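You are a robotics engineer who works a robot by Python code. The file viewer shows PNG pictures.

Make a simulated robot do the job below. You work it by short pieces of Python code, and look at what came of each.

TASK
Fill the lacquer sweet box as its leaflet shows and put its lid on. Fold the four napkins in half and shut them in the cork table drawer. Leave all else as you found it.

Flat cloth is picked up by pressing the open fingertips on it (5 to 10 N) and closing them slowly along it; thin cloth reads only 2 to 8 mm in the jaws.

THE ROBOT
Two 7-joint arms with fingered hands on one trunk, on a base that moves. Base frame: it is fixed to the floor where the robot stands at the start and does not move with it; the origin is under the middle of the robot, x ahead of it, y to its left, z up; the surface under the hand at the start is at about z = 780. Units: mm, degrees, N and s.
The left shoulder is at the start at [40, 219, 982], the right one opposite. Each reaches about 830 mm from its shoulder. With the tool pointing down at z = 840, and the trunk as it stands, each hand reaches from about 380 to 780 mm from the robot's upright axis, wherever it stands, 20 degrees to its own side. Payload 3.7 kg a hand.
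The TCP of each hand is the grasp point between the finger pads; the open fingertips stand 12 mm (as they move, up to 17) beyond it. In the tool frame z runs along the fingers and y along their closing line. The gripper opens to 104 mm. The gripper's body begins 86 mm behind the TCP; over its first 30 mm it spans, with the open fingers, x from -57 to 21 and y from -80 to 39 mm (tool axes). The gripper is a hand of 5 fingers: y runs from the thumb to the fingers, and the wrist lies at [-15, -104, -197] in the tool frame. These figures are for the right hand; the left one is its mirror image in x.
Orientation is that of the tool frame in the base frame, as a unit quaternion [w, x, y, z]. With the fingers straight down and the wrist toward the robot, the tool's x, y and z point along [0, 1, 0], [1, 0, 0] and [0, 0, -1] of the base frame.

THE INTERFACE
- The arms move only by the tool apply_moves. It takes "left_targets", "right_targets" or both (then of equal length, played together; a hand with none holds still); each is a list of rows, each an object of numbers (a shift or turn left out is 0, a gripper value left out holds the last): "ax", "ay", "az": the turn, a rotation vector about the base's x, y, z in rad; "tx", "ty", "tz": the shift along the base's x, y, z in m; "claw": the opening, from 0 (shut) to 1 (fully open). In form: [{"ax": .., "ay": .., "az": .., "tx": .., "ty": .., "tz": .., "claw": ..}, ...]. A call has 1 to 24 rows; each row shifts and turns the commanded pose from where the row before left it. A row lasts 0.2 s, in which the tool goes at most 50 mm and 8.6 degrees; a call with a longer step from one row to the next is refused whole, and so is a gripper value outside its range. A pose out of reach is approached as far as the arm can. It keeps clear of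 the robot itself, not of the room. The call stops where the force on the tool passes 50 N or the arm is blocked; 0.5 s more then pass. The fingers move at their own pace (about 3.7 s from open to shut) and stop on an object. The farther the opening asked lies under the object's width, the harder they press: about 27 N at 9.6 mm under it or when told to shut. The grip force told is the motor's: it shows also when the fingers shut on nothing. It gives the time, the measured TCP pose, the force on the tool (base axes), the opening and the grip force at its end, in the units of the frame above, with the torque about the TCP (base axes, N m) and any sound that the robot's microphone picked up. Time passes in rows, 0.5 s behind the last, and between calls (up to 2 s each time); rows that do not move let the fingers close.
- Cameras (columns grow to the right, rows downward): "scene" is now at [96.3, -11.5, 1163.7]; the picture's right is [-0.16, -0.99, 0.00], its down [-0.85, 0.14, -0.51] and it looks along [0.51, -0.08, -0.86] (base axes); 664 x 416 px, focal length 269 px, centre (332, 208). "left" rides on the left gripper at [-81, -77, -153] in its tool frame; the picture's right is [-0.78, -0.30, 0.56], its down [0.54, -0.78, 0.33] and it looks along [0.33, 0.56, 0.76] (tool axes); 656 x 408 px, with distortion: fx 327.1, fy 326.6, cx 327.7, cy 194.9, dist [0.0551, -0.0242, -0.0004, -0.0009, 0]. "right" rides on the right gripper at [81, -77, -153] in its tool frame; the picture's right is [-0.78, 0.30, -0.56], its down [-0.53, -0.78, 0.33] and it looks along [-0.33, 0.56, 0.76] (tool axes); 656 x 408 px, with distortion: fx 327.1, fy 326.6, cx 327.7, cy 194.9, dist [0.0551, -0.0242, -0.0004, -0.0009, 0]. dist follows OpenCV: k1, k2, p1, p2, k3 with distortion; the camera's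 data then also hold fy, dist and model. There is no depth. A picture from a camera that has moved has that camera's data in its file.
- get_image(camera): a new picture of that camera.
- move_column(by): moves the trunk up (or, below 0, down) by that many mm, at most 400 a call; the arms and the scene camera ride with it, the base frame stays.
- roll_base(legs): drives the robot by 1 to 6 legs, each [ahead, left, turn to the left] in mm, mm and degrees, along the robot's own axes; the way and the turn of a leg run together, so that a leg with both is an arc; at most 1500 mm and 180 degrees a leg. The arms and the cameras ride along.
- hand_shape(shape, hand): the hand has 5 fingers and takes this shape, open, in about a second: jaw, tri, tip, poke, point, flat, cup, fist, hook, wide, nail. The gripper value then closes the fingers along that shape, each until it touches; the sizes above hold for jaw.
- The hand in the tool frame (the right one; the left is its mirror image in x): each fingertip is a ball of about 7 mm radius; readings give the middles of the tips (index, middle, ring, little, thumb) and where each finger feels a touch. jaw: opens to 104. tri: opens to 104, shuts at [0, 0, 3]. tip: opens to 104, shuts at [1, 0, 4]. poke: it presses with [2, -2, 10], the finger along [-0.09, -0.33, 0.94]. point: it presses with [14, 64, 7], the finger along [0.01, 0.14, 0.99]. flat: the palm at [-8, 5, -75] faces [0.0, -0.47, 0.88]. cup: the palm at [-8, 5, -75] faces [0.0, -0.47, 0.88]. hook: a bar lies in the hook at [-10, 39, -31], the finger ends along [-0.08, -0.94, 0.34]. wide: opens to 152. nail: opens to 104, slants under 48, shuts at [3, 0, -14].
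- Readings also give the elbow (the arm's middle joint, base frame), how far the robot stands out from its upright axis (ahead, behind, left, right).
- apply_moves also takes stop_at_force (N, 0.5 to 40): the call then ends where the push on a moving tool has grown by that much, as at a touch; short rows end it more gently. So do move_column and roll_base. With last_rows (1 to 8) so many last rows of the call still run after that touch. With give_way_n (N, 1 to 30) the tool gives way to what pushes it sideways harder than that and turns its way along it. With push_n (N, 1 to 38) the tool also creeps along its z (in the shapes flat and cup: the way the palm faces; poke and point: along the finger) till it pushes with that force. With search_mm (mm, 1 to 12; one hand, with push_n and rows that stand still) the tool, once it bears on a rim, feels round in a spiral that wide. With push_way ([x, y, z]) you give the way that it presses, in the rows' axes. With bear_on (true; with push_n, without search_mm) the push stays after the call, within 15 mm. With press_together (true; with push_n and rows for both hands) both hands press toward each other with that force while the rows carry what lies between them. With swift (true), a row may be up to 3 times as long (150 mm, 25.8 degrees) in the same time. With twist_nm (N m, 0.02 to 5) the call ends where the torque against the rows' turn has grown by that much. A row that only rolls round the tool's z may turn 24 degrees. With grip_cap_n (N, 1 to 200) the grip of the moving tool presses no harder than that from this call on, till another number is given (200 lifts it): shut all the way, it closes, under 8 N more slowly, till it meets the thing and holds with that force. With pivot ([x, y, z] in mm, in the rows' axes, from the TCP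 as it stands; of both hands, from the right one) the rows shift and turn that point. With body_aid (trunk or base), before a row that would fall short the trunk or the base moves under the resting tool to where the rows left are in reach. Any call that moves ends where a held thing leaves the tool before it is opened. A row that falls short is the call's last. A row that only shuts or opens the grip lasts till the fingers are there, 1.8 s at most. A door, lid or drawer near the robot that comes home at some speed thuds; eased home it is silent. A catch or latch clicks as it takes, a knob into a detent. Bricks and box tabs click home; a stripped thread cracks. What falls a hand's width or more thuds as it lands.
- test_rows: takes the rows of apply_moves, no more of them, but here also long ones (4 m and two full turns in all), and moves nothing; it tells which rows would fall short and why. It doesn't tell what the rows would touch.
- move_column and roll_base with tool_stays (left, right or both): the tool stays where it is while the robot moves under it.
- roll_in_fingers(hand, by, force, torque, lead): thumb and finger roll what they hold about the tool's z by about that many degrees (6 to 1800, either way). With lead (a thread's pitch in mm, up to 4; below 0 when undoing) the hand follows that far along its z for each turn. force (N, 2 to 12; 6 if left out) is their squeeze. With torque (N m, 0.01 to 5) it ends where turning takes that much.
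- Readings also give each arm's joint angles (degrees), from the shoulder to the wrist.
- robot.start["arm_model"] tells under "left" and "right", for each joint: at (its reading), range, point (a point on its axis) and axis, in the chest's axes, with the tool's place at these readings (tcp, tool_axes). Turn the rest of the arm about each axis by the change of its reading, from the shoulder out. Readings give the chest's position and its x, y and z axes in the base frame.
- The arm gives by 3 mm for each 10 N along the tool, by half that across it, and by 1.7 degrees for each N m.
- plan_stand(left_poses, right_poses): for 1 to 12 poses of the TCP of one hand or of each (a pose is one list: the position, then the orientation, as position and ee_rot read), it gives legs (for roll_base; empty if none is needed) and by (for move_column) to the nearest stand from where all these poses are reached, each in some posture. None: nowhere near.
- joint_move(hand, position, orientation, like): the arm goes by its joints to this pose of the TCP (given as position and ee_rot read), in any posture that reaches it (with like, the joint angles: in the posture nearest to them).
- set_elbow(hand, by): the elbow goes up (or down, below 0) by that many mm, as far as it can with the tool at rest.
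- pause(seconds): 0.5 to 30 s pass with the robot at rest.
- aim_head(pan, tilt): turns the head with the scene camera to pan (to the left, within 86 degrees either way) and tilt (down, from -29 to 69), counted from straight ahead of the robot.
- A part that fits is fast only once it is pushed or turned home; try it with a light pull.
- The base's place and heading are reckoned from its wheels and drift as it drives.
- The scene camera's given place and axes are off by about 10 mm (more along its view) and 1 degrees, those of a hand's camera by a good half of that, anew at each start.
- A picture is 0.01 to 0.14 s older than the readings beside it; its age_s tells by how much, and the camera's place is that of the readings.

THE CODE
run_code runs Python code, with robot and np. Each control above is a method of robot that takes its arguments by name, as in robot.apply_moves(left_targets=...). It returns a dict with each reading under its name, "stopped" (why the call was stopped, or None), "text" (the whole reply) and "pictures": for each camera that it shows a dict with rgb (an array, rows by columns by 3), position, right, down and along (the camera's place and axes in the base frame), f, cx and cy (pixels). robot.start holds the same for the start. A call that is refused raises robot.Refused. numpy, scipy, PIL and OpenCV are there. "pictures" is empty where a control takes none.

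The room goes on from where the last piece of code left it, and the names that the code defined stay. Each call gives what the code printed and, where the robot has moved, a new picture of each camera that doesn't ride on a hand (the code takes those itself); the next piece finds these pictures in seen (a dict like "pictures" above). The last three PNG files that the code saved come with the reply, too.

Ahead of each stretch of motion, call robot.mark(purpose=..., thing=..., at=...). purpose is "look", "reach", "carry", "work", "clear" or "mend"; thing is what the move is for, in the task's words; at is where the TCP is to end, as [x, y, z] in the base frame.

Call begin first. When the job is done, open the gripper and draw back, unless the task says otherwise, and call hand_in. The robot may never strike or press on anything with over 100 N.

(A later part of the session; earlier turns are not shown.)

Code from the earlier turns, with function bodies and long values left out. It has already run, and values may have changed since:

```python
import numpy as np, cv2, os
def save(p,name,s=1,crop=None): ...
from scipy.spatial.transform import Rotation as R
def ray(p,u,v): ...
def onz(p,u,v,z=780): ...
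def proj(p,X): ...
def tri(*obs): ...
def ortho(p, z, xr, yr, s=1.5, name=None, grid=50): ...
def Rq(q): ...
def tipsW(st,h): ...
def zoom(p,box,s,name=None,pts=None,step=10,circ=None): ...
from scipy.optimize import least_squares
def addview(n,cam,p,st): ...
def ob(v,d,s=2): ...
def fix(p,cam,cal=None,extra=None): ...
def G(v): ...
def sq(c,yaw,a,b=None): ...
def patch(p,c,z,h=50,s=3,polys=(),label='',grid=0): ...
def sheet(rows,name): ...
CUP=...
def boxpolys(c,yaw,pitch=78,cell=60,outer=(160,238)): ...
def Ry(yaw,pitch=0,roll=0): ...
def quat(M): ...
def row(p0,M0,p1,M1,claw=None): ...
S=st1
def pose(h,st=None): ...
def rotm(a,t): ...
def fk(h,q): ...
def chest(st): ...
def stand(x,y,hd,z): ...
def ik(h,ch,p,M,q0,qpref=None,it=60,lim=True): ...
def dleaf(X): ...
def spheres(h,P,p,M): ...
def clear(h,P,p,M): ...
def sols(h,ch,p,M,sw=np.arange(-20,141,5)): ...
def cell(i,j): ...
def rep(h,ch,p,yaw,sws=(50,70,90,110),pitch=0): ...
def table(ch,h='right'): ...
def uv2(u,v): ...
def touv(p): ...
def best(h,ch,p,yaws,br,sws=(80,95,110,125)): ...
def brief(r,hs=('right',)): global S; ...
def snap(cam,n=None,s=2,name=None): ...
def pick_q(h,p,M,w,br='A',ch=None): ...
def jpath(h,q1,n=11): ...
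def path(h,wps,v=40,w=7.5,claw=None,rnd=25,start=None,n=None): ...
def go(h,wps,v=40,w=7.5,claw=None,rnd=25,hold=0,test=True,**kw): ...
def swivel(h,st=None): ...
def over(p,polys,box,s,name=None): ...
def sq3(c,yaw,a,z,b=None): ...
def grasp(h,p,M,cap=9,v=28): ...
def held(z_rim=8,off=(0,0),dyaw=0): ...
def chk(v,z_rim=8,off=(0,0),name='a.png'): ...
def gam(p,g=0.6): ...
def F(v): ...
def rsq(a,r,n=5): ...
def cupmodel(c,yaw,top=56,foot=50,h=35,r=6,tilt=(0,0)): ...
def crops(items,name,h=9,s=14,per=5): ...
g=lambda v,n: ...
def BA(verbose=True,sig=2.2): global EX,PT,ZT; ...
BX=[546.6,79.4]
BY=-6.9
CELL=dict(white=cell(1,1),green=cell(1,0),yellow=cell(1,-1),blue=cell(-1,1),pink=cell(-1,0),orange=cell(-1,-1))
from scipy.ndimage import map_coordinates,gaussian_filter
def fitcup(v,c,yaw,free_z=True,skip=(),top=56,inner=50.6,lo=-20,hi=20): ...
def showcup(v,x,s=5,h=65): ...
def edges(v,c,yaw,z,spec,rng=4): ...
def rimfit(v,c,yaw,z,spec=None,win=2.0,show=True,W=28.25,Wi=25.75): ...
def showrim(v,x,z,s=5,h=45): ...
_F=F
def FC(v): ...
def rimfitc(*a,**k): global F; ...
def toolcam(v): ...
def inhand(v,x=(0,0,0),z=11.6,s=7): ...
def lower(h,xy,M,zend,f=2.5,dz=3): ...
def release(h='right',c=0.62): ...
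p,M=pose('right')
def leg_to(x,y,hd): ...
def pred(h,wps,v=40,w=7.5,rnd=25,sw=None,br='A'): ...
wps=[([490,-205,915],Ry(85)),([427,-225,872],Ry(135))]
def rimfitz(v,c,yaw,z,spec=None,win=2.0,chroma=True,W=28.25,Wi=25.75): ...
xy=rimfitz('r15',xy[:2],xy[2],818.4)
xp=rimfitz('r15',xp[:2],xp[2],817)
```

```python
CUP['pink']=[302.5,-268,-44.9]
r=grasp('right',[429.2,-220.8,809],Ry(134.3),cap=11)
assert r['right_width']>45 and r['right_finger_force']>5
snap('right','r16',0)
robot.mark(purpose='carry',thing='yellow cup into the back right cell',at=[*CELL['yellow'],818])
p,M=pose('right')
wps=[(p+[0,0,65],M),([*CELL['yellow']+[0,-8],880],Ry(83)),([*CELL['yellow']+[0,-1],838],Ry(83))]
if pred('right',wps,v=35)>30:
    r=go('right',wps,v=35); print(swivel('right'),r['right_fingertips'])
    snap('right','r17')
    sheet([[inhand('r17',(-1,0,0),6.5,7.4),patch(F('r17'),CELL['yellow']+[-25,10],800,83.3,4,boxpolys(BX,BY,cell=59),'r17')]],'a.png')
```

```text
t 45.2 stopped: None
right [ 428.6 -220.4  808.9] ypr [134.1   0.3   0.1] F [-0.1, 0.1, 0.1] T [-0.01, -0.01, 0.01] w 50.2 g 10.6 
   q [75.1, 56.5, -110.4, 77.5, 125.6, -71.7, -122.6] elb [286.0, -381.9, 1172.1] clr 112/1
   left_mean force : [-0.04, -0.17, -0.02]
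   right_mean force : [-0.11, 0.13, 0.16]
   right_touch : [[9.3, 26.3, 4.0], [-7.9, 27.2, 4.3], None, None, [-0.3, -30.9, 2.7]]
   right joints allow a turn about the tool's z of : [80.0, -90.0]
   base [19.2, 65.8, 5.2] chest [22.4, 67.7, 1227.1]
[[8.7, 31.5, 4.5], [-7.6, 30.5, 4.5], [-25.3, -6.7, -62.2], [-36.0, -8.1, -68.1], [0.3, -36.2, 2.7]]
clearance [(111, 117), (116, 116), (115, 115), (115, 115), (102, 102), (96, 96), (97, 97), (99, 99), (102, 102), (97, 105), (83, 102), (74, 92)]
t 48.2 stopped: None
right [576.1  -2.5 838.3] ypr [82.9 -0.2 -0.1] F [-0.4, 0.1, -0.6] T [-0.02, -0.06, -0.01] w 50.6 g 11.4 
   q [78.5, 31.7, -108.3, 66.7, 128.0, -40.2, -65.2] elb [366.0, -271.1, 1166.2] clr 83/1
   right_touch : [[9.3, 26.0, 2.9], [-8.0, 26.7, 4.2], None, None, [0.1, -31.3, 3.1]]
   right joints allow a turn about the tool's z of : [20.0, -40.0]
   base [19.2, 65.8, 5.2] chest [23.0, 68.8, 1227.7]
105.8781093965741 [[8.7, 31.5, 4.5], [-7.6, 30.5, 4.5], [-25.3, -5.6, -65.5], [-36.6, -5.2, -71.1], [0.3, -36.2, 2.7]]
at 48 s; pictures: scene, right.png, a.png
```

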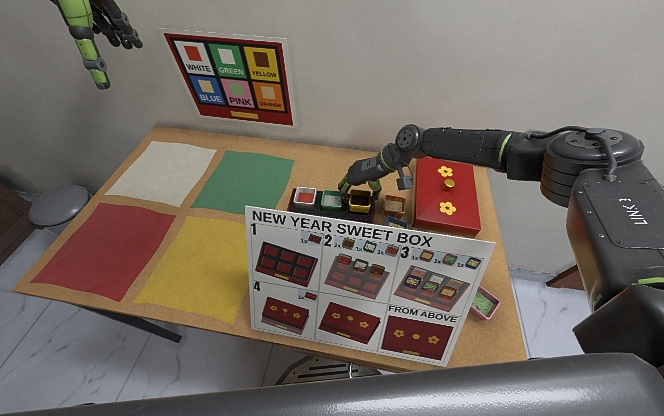

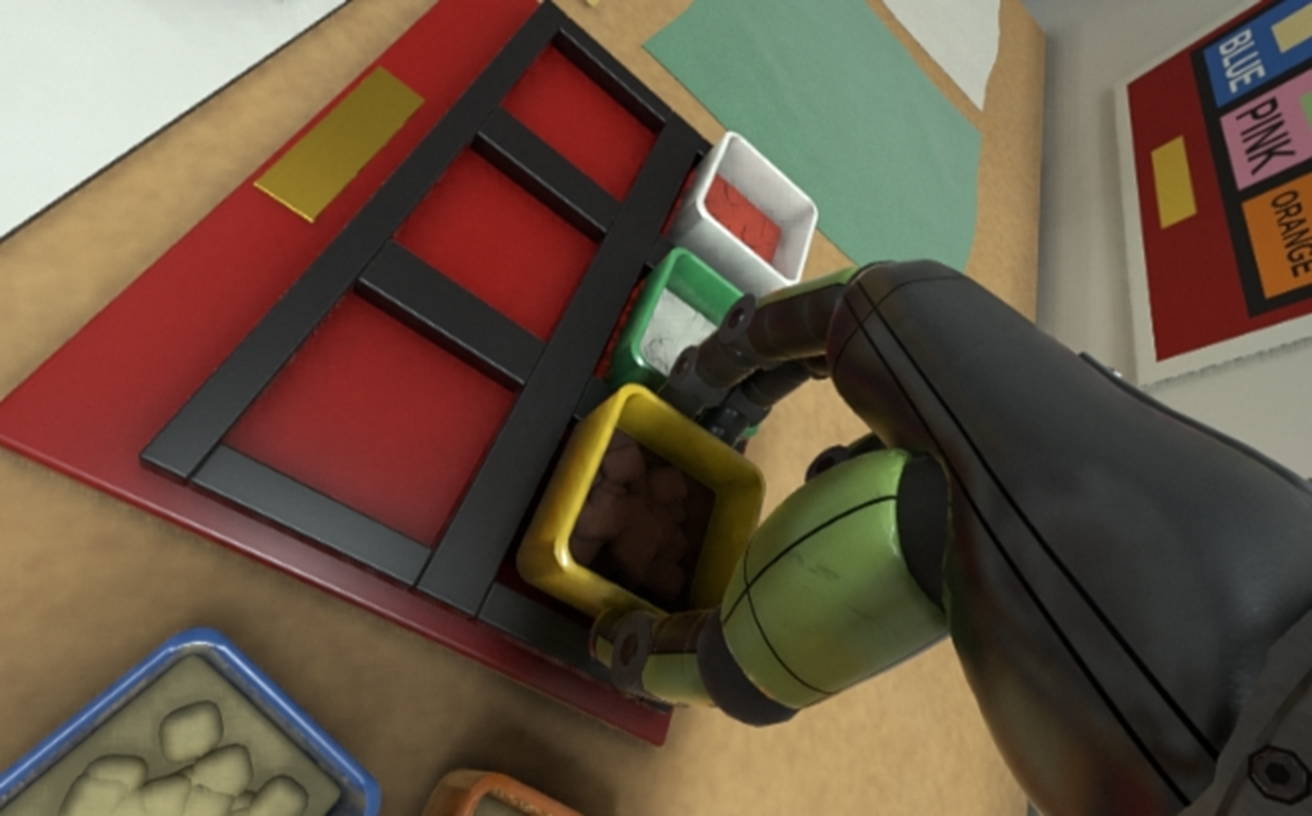

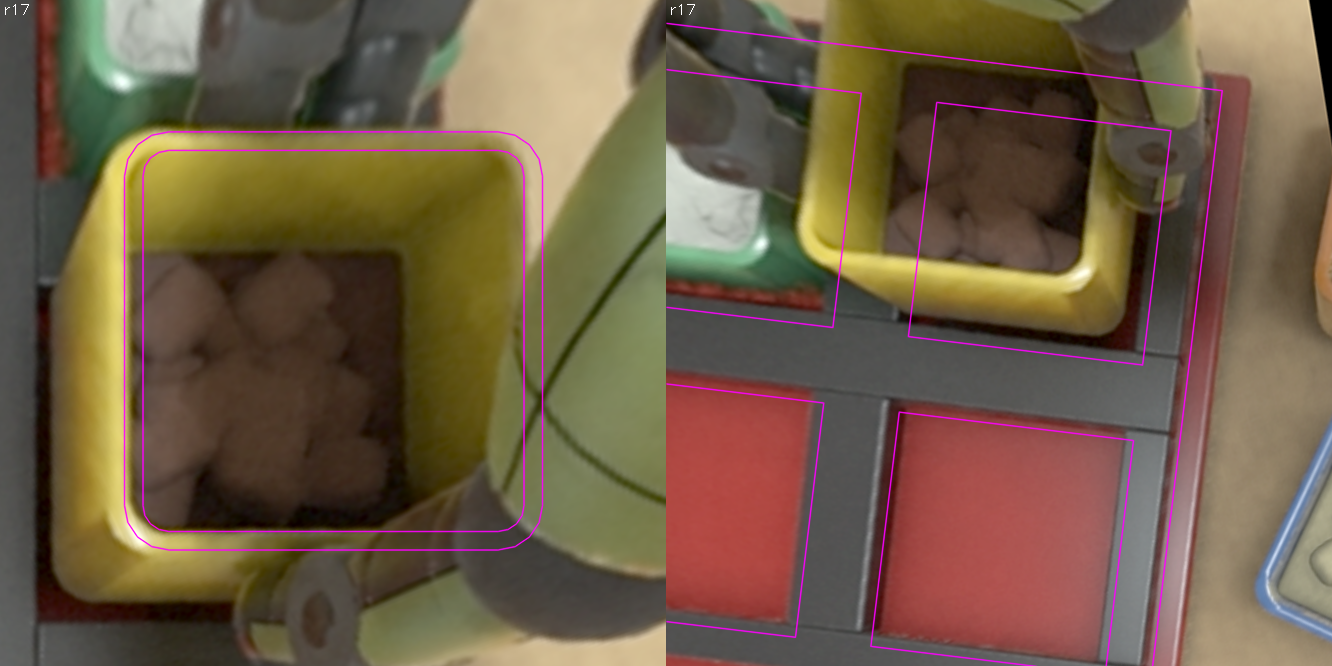

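```python
def boxfit(v,cells,x0=None,win=3.0,show=True):
    p=FC(v); im=np.asarray(p['rgb']).astype(float); red=im[...,0]-(im[...,1]+im[...,2])/2; cam=np.array(p['position'])
    x=np.array(x0 if x0 is not None else [BX[0],BX[1],BY,799.0]); 
    for itn in range(6):
        A=[];b=[];info=[]; t0=np.radians(x[2]); e1=np.array([np.cos(t0),np.sin(t0),0]); e2=np.array([-e1[1],e1[0],0]); O=np.array([x[0],x[1],x[3]])
        for (i,j) in cells:
            C=O+39*i*e1+78*j*e2
            for k,n in enumerate((e1,e2,-e1,-e2)):
                if (cam-C)@n<31: continue
                e=np.array([-n[1],n[0],0]); rr=[]
                for t in np.arange(-20,21,5):
                    ds=np.arange(-win,win+.01,.1); Q=C+29.5*n+t*e; X=Q+ds[:,None,None]*n+np.linspace(-2,2,5)[None,:,None]*e
                    uv=proj(p,X.reshape(-1,3))
                    if uv.min()<2 or uv[:,0].max()>653 or uv[:,1].max()>405: continue
                    I=map_coordinates(red,[uv[:,1],uv[:,0]],order=3).reshape(len(ds),-1).mean(1)
                    if I[0]-I[-1]<12 or I[-1]>25: continue
                    m=(I[:5].mean()+I[-5:].mean())/2; ii=np.where((I[:-1]>=m)&(I[1:]<m))[0]
                    if len(ii)==0: continue
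                    d=ds[ii[-1]]+.05; rel=Q-O
                    A.append([n[0],n[1],(rel[0]*n[1]-rel[1]*n[0])*np.pi/180,((Q-cam)@n)/(cam[2]-x[3])]); b.append(d); rr.append(d)
                if rr: info.append(((i,j,k),len(rr),round(float(np.median(rr)),1)))
        A=np.array(A);b=np.array(b); x=x+least_squares(lambda d:np.r_[A@d-b,(x[3]+d[3]-799)*0.2],np.zeros(4),loss='soft_l1',f_scale=.3).x
    if show: print(v,np.round(x,2).tolist(),info)
    return x
def cellat(x,i,j):
    t=np.radians(x[2]); return x[:2]+i*39*np.array([np.cos(t),np.sin(t)])+j*78*np.array([-np.sin(t),np.cos(t)])
FRONT=[(-1,1),(-1,0),(-1,-1)]
for v in ('r11','r12','r13'): boxfit(v,FRONT)
boxfit('r14',FRONT+[(1,-1)])
xb=boxfit('r17',FRONT,[549,82,-7,799]); print(cellat(xb,1,-1))
p,M=pose('right'); SP={0:(-20,20),1:(-20,20),2:(-22,-4),3:(10,22)}
xc=rimfitz('r17',(p+M@[2.5,-1.8,0])[:2],83,p[2]+8.5,SP)
print((np.r_[xc[:2],xc[3]]-p)@M)
sheet([[showrim('r17',xc[:3],xc[3],7.4),patch(F('r17'),BX,xb[3],111,3,boxpolys(xb[:2],xb[2],cell=59),'r17')]],'a.png')
```

```text
r11 [549.31, 79.15, -6.53, 798.96] [((-1, 0, 1), 8, 0.1), ((-1, -1, 1), 4, 0.1)]
r12 [559.06, 77.52, -6.82, 799.55] [((-1, 0, 1), 6, 0.1), ((-1, -1, 1), 1, -0.1)]
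r13 [524.72, 82.34, -6.62, 799.0] [((-1, 1, 3), 6, -0.0)]
r14 [548.6, 77.03, -6.89, 799.0] [((-1, -1, 3), 9, 0.1), ((1, -1, 2), 9, -0.0), ((1, -1, 3), 9, 0.1)]
r17 [545.86, 81.56, -6.92, 800.78] [((-1, 1, 3), 9, -0.0), ((-1, 0, 3), 9, 0.1), ((-1, -1, 3), 9, 0.1)]
[575.2  -0.6]
r17 [574.3, -2.76, 84.74, 845.67] [(0, 9, 0.2), (1, 10, -0.1), (2, 4, 0.3), (3, 2, -0.9)]
[ 1.7 -0.4 -7.4]
at 48 s; pictures: a.png
```

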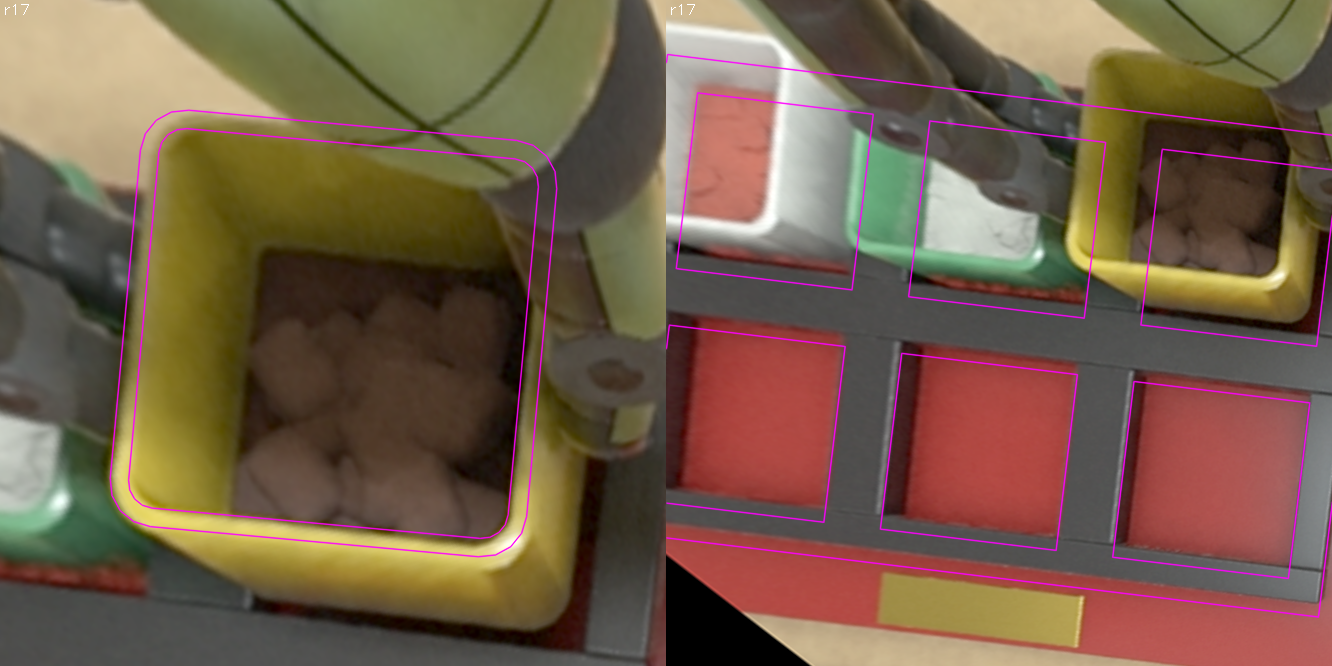

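```python
def boxfit(v,cells,seams,x0=None,win=3.0,show=True,z0=799):
    p=FC(v); im=np.asarray(p['rgb']).astype(float); red=im[...,0]-(im[...,1]+im[...,2])/2; cam=np.array(p['position']); gr=np.asarray(_F(v)['rgb']).astype(float).mean(2)
    x=np.array(x0 if x0 is not None else [BX[0],BX[1],BY,z0],float); ds=np.arange(-win,win+.01,.1)
    for itn in range(6):
        A=[];b=[];info=[]; t0=np.radians(x[2]); e1=np.array([np.cos(t0),np.sin(t0),0]); e2=np.array([-e1[1],e1[0],0]); O=np.array([x[0],x[1],x[3]])
        def prof(I_,Q,n,w):
            e=np.array([-n[1],n[0],0]); uv=proj(p,(Q+ds[:,None,None]*n+np.linspace(-w,w,7)[None,:,None]*e).reshape(-1,3))
            if uv.min()<2 or uv[:,0].max()>653 or uv[:,1].max()>405: return None
            return map_coordinates(I_,[uv[:,1],uv[:,0]],order=3).reshape(len(ds),-1).mean(1)
        def add(Q,n,d,w=1):
            rel=Q-O; A.append(w*np.array([n[0],n[1],(rel[0]*n[1]-rel[1]*n[0])*np.pi/180,((Q-cam)@n)/(cam[2]-x[3])])); b.append(w*d)
        for (i,j) in cells:
            C=O+39*i*e1+78*j*e2
            for k,n in enumerate((e1,e2,-e1,-e2)):
                if (cam-C)@n<31: continue
                e=np.array([-n[1],n[0],0]); rr=[]
                for t in np.arange(-20,21,8):
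                    Q=C+29.5*n+t*e; I=prof(red,Q,n,3)
                    if I is None or I[0]-I[-1]<8 or I[-1]>25: continue
                    m=(I[:5].mean()+I[-5:].mean())/2; ii=np.where((I[:-1]>=m)&(I[1:]<m))[0]
                    if len(ii): add(Q,n,ds[ii[-1]]+.05,.6); rr.append(ds[ii[-1]]+.05)
                if rr: info.append(((i,j,k),len(rr),round(float(np.median(rr)),1)))
        for a,c in seams:
            Q=O+a*e1+c*e2; I=prof(gr,Q,e1,3.5)
            if I is None: continue
            dI=np.abs(I-np.polyval(np.polyfit(ds,I,1),ds)); i=dI[4:-4].argmax()+4
            if dI[i]>2: add(Q,e1,ds[i]); info.append(((a,c),round(float(ds[i]),1),int(dI[i])))
        A=np.array(A);b=np.array(b); x=x+least_squares(lambda d:np.r_[A@d-b,(x[3]+d[3]-z0)*0.15,(x[2]+d[2]+6.9)*0.5],np.zeros(4),loss='soft_l1',f_scale=.3).x
    if show: print(v,np.round(x,2).tolist(),info)
    return x
SE=[(a,c) for a in (-68.5,-9.5) for c in (-113,-39,39,113)]
xb=boxfit('r17',FRONT,SE+[(9.5,-113),(9.5,-39)],[549.5,82,-7,800]); print(cellat(xb,1,-1))
boxfit('r14',FRONT+[(1,-1)],[(a,c) for a in (-9.5,9.5,68.5) for c in (-113,-39)])
boxfit('r13',FRONT,SE+[(9.5,c) for c in (-39,39,113)])
boxfit('r12',FRONT,[(-9.5,c) for c in (-39,39,113)]+[(9.5,c) for c in (39,113)]+[(68.5,39),(68.5,113)],[548,79,-7,799])
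sheet([[patch(F('r17'),[530,30],xb[3],90,7,boxpolys(xb[:2],xb[2],cell=59),'r17')]],'a.png')
```

```text
r17 [550.13, 80.9, -7.22, 800.72] [((-1, 1, 3), 6, 0.0), ((-1, 0, 3), 6, 0.0), ((-1, -1, 3), 6, 0.1), ((-68.5, -113), 0.2, 43), ((-68.5, -39), -0.1, 11), ((-68.5, 39), -0.4, 4), ((-68.5, 113), 0.4, 2), ((-9.5, -113), 0.0, 39), ((-9.5, -39), -0.1, 8), ((-9.5, 39), -0.1, 4), ((-9.5, 113), 0.1, 3), ((9.5, -113), -0.1, 25), ((9.5, -39), 0.0, 9)]
[579.   -1.4]
r14 [547.87, 76.56, -6.8, 801.69] [((-1, -1, 3), 6, -0.0), ((1, -1, 2), 6, 0.3), ((1, -1, 3), 6, 0.1), ((-9.5, -113), 0.1, 34), ((9.5, -113), 0.0, 25), ((9.5, -39), 0.2, 12), ((68.5, -113), 0.8, 6), ((68.5, -39), -0.1, 8)]
r13 [549.47, 79.65, -6.58, 798.95] [((-1, 1, 3), 6, 0.1), ((-1, -1, 1), 2, 0.2), ((-68.5, 39), -0.2, 43), ((-9.5, -39), 0.1, 19), ((-9.5, 39), 0.0, 40), ((-9.5, 113), 0.0, 14), ((9.5, -39), 0.0, 25), ((9.5, 39), 0.0, 30), ((9.5, 113), 0.1, 14)]
r12 [548.49, 79.51, -6.96, 801.94] [((-1, 0, 1), 3, 0.1), ((-9.5, -39), 0.1, 35), ((-9.5, 39), -0.1, 56), ((-9.5, 113), 0.1, 33), ((9.5, 39), -0.2, 37), ((9.5, 113), -0.1, 30), ((68.5, 39), 0.0, 17), ((68.5, 113), 0.1, 15)]
at 48 s; pictures: a.png
```

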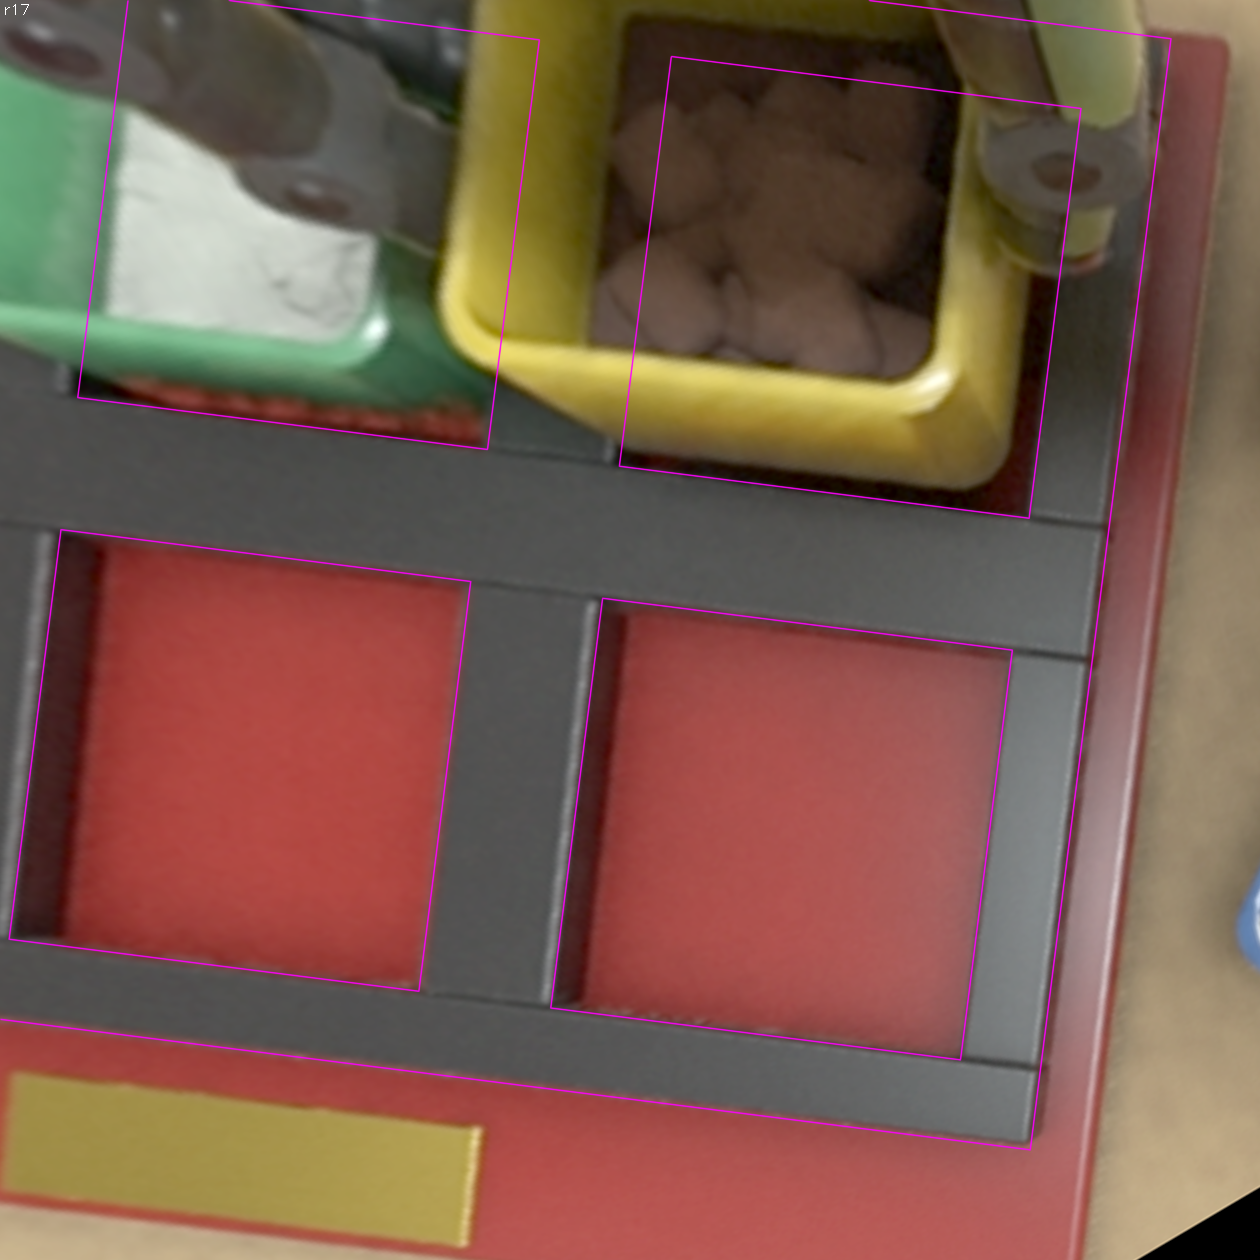

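```python
sheet([[inhand('r16',(-2.4,1.5,0),9.5,7.4),inhand('r17',(-2.4,1.5,0),9.5,7.4)],[inhand('r10',(-1.7,0,-.6),11.6,7.4),inhand('r12',(-1.7,0,-.6),11.6,7.4)]],'a.png')
```

```text
at 48 s; pictures: a.png
```

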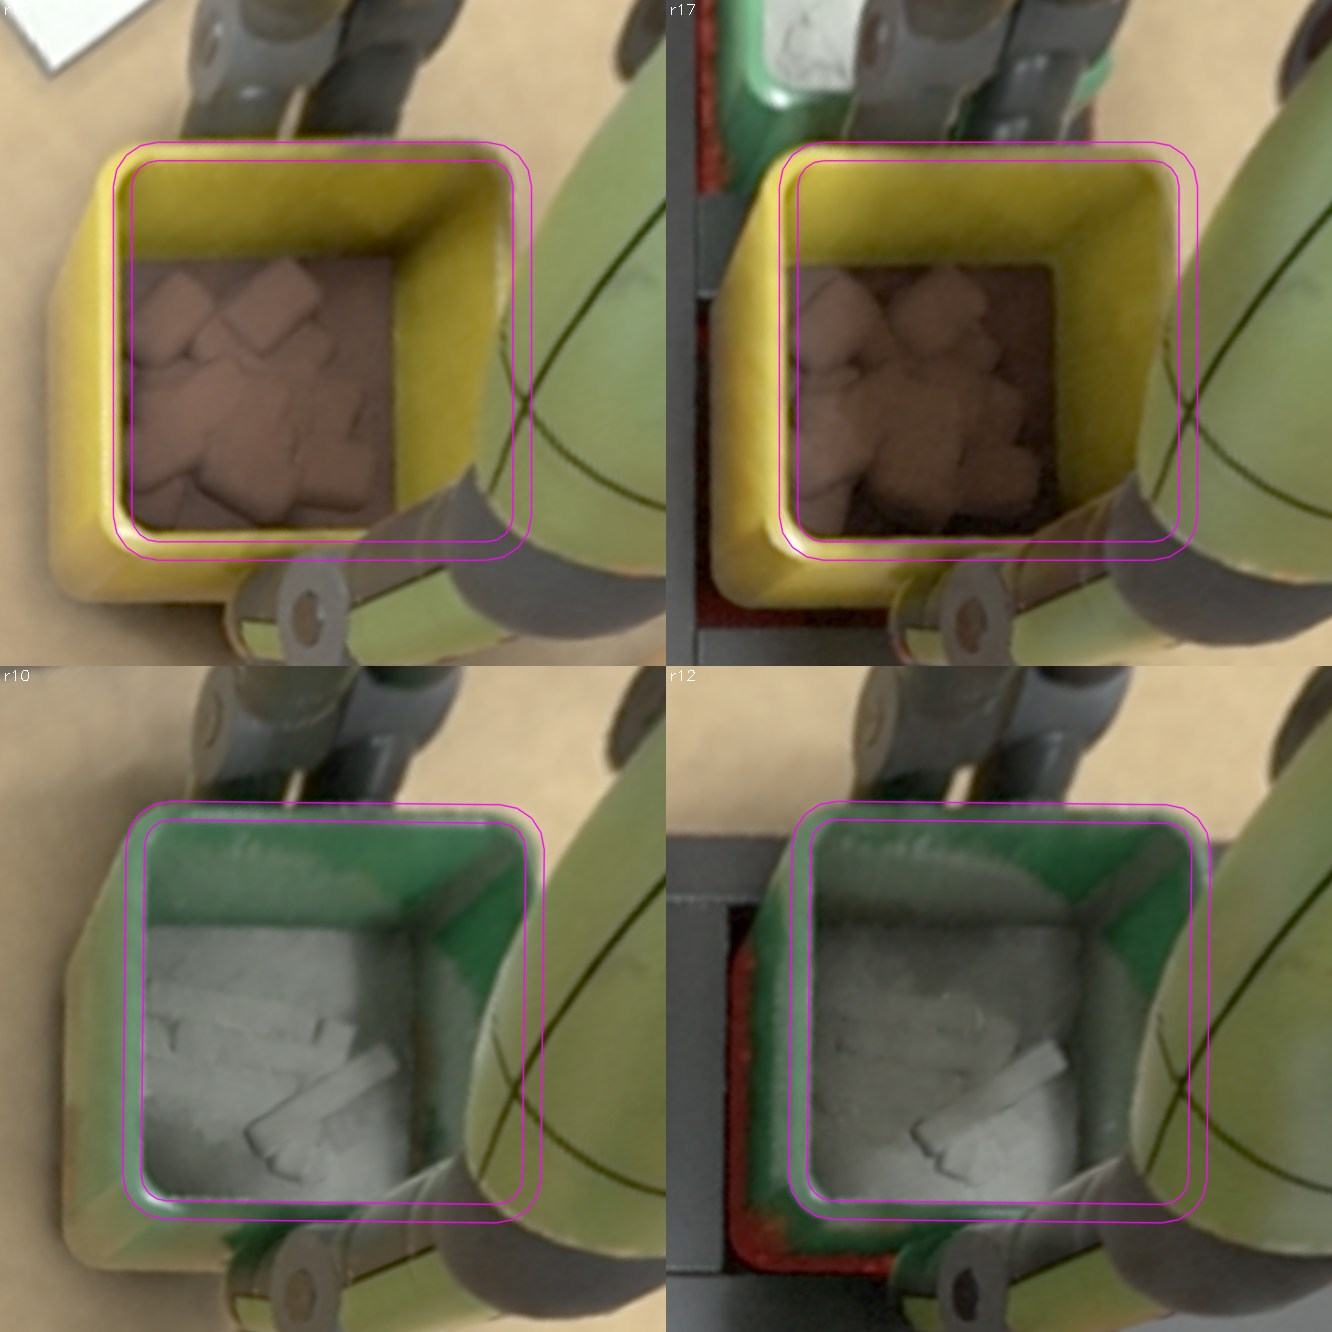

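```python
r=lower('right',[581.6,0.5],Ry(82.3),813,dz=4)
snap('right','r18');
```

```text
t 49.8 stopped: stopped in row 5 (right hand): the force on the tool changed by as much as was asked; the commanded pose now lies on the row's line, as far along as the tool got
right [582.1   0.1 826.9] ypr [82.4  0.2 -0.2] F [-0.4, -0.5, 0.2] T [-0.01, -0.05, 0.0] w 50.6 g 11.8 
   q [76.8, 29.8, -107.4, 63.3, 127.7, -40.5, -66.0] elb [368.0, -261.0, 1158.1] clr 76/1
   right_touch : [[8.9, 26.4, 3.3], [-9.6, 25.8, 2.7], None, None, [1.3, -30.9, 2.4]]
   right joints allow a turn about the tool's z of : [20.0, -40.0]
   stopped in row 5 (right hand) : the force on the tool changed by as much as was asked; the commanded pose now lies on the row's line, as far along as the tool got
   base [19.2, 65.8, 5.2] chest [23.2, 68.9, 1227.6]
at 50 s; pictures: scene, right.png
```

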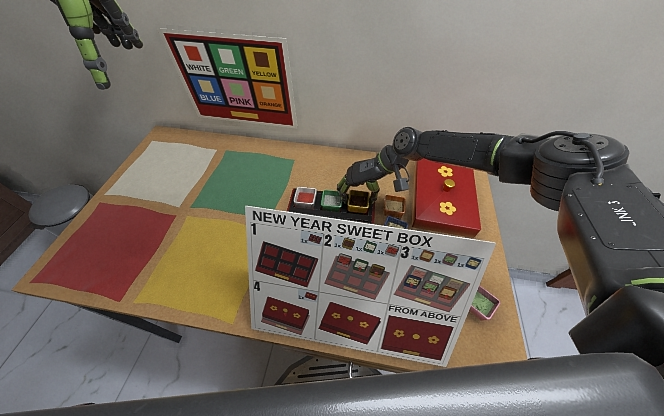

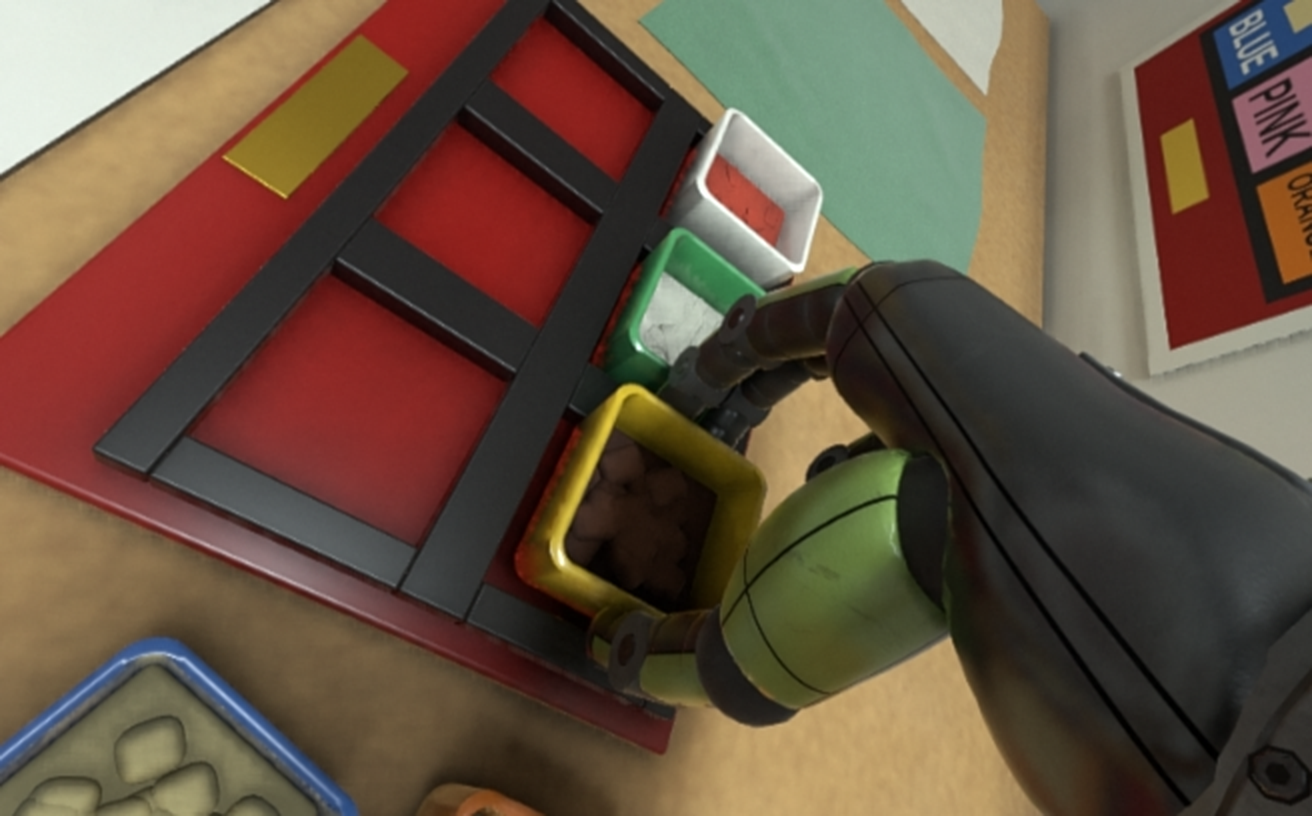

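```python
xb=boxfit('r18',FRONT,SE+[(9.5,-113),(9.5,-39)],[550,81,-7.2,800.7]); c=cellat(xb,1,-1); print(c)
def cellview(v,xb,c,z=None,s=8,h=42):
    p=F(v); t=np.radians(xb[2]); R0=R.from_euler('z',xb[2],degrees=True).as_matrix(); q=dict(p); q['position']=R0.T@(p['position']-np.r_[c,0])
    for k in ('right','down','along'): q[k]=R0.T@p[k]
    return patch(q,(0,0),z or xb[3],h,s,[sq((0,0),0,59),sq((0,0),0,52.3)],v)
xb7=boxfit('r7',[(-1,0),(-1,1)],[(-9.5,39),(-9.5,113),(9.5,113),(68.5,113)],[548,79,-7,800])
xb12=boxfit('r12',FRONT,[(-9.5,c_) for c_ in (-39,39,113)]+[(9.5,c_) for c_ in (39,113)]+[(68.5,39),(68.5,113)],[548,79,-7,799],show=False)
sheet([[cellview('r18',xb,c),cellview('r7',xb7,cellat(xb7,1,1))],[cellview('r12',xb12,cellat(xb12,1,0),xb12[3]-9),cellview('r12',xb12,cellat(xb12,1,0))]],'a.png')
```

```text
r18 [549.48, 80.6, -6.9, 799.16] [((-1, 1, 3), 6, 0.1), ((-1, 0, 3), 6, -0.0), ((-1, -1, 3), 6, 0.1), ((-68.5, -113), -0.2, 43), ((-68.5, -39), -0.1, 12), ((-68.5, 39), 0.2, 5), ((-9.5, -113), -0.1, 39), ((-9.5, -39), 0.1, 8), ((-9.5, 113), -0.3, 2), ((9.5, -113), 0.0, 28), ((9.5, -39), 0.2, 8)]
[578.8  -1.5]
r7 [547.79, 80.71, -6.83, 802.23] [((-1, 1, 1), 3, 0.1), ((-9.5, 39), 0.0, 42), ((-9.5, 113), 0.0, 45), ((9.5, 113), -0.2, 28), ((68.5, 113), 0.1, 9)]
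at 50 s; pictures: a.png
```

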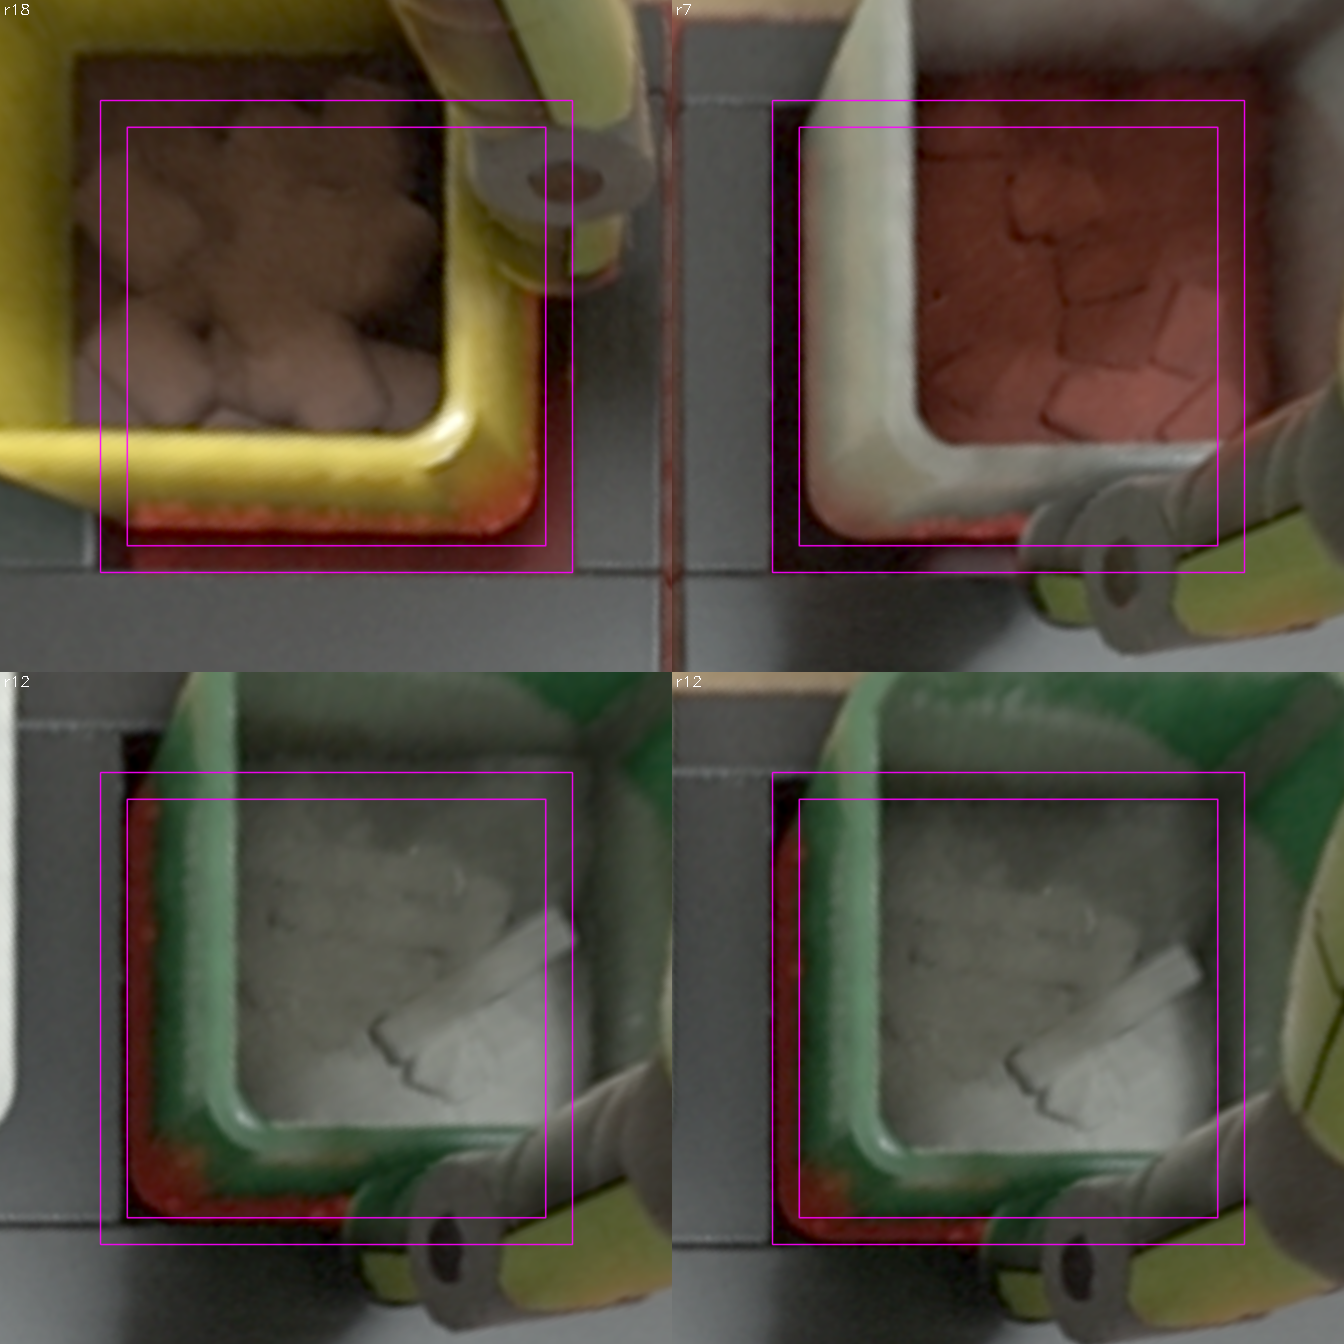

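```python
def nudge(du,dv,dyaw,zend,f=2.5):
    p,M=pose('right'); t=np.radians(-7); d=du*np.array([np.cos(t),np.sin(t)])+dv*np.array([-np.sin(t),np.cos(t)])
    rows=[dict(tx=d[0]/1000,ty=d[1]/1000,tz=0.0007,az=float(np.radians(dyaw))),dict(tx=0.0)]+[dict(tz=-0.003)]*int(np.ceil((p[2]-zend)/3))
    return brief(robot.apply_moves(right_targets=rows,stop_at_force=f))
r=nudge(-1.9,-1.3,0.4,812)
snap('right','r19');
```

```text
t 51.3 stopped: stopped in row 5 (right hand): the force on the tool changed by as much as was asked; the commanded pose now lies on the row's line, as far along as the tool got
right [580.4  -0.8 825.3] ypr [82.9  0.1 -0.2] F [0.1, -0.6, 0.8] T [0.04, -0.05, -0.02] w 50.6 g 11.1 
   q [76.4, 30.0, -106.9, 63.4, 127.4, -40.8, -66.5] elb [366.9, -262.1, 1156.0] clr 75/1
   right_touch : [[8.7, 25.2, 2.4], [-7.7, 30.2, 2.3], None, None, [0.5, -30.9, 3.5]]
   right joints allow a turn about the tool's z of : [20.0, -40.0]
   stopped in row 5 (right hand) : the force on the tool changed by as much as was asked; the commanded pose now lies on the row's line, as far along as the tool got
   base [19.2, 65.8, 5.2] chest [23.2, 68.9, 1227.7]
at 51 s; pictures: scene, right.png
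```

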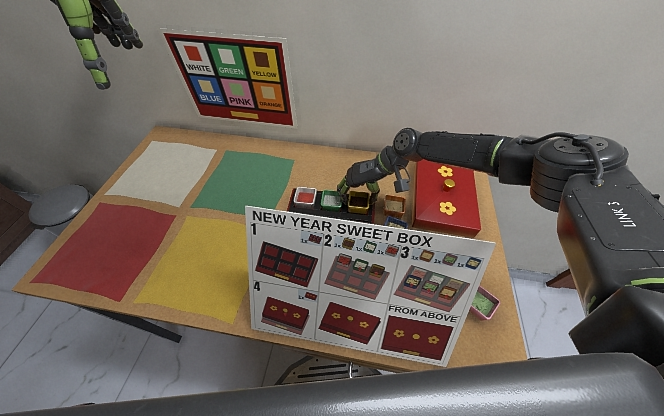

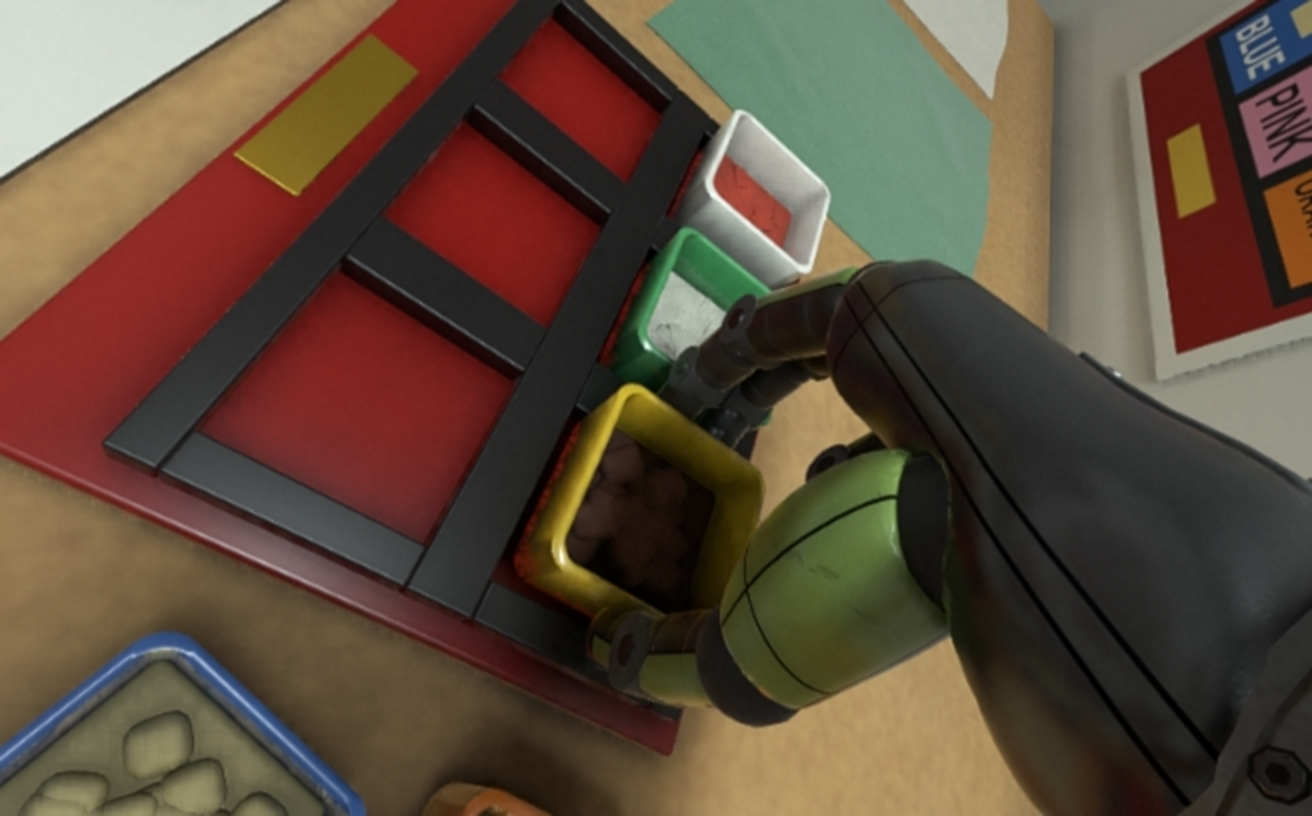

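```python
xb=boxfit('r19',FRONT,SE+[(9.5,-113),(9.5,-39)],[550,81,-7.2,800.7]); c=cellat(xb,1,-1); print(c)
sheet([[cellview('r19',xb,c),zoom(F('r19'),(300,140,396,236),7)]],'a.png')
p,M=pose('right')
wps=[(p+[0,-1,22],M),(p+[0,-8,48],Ry(70)),([580,-8,875],Ry(10)),([580,-4,838],Ry(-7))]
pred('right',wps,w=8.2); print(swivel('right'))
```

```text
r19 [549.47, 79.96, -7.07, 799.68] [((-1, 1, 3), 6, 0.2), ((-1, 0, 3), 6, 0.0), ((-1, -1, 3), 6, -0.0), ((-68.5, -113), -0.1, 39), ((-68.5, -39), -0.1, 12), ((-68.5, 39), -0.2, 2), ((-9.5, -113), 0.0, 41), ((-9.5, -39), 0.0, 11), ((-9.5, 113), 0.2, 5), ((9.5, -113), 0.1, 28), ((9.5, -39), 0.1, 9)]
[578.6  -2.3]
clearance [(64, 84), (74, 95), (79, 93), (76, 86), (73, 80), (69, 77), (66, 77), (63, 78), (61, 81), (59, 77), (53, 70), (45, 60), (41, 56)]
104.84095988330976
at 51 s; pictures: a.png
```

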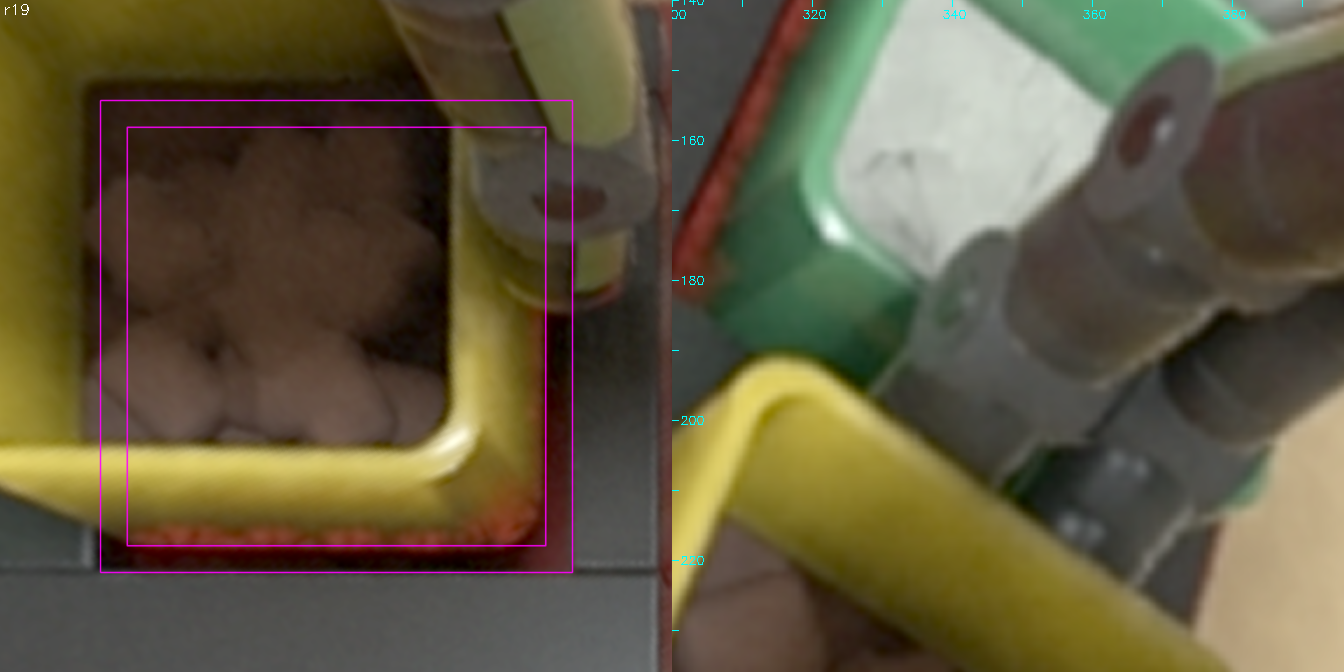

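```python
robot.mark(purpose='mend',thing='yellow cup: turn it so the fingers clear the green cup',at=[579,-4,816])
wps=[(p+[0,-1,22],M),(p+[0,-8,46],Ry(72)),([580,-10,872],Ry(0)),([579,-4,858],Ry(-6.5)),([579,-4,832],Ry(-6.5))]
r=go('right',wps,v=25,w=8.2,rnd=8); print(swivel('right'),r['right_fingertips'])
snap('right','r20')
xb=boxfit('r20',FRONT,[(-9.5,c_) for c_ in (-113,-39,39,113)]+[(9.5,-39),(9.5,39),(68.5,-39),(68.5,39)],[548,79,-7,800.7],win=4); c=cellat(xb,1,-1); print(c)
p,M=pose('right'); hz=p[2]-825
sheet([[cellview('r20',xb,c),cellview('r20',xb,c,xb[3]+hz)]],'a.png')
```

```text
t 54.6 stopped: None
right [578.9  -4.8 831.6] ypr [-6.8  0.1  0.1] F [-0.3, 0.3, -0.6] T [-0.04, -0.03, 0.0] w 50.6 g 10.8 
   q [80.8, 27.2, -114.5, 90.4, 38.0, -61.5, 100.7] elb [375.7, -247.9, 1172.9] clr 53/1
   right_touch : [[9.5, 26.1, 2.3], [-8.8, 25.4, 4.1], None, None, [-0.1, -31.0, 2.8]]
   right joints allow a turn about the tool's z of : [100.0, -50.0]
   base [19.2, 65.8, 5.2] chest [22.9, 68.9, 1227.1]
106.10438464391578 [[8.7, 31.5, 4.5], [-7.6, 30.5, 4.5], [-25.2, -3.7, -65.2], [-36.6, -5.2, -71.1], [0.2, -36.3, 3.4]]
r20 [548.66, 78.23, -7.05, 801.91] [((-1, -1, 1), 3, -0.0), ((-9.5, -113), 0.0, 55), ((-9.5, -39), 0.0, 66), ((-9.5, 39), 0.1, 39), ((9.5, -39), -0.2, 41), ((9.5, 39), -0.1, 34), ((68.5, -39), 0.1, 20), ((68.5, 39), 0.1, 13)]
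[577.8  -4. ]
at 55 s; pictures: scene, right.png, a.png
```

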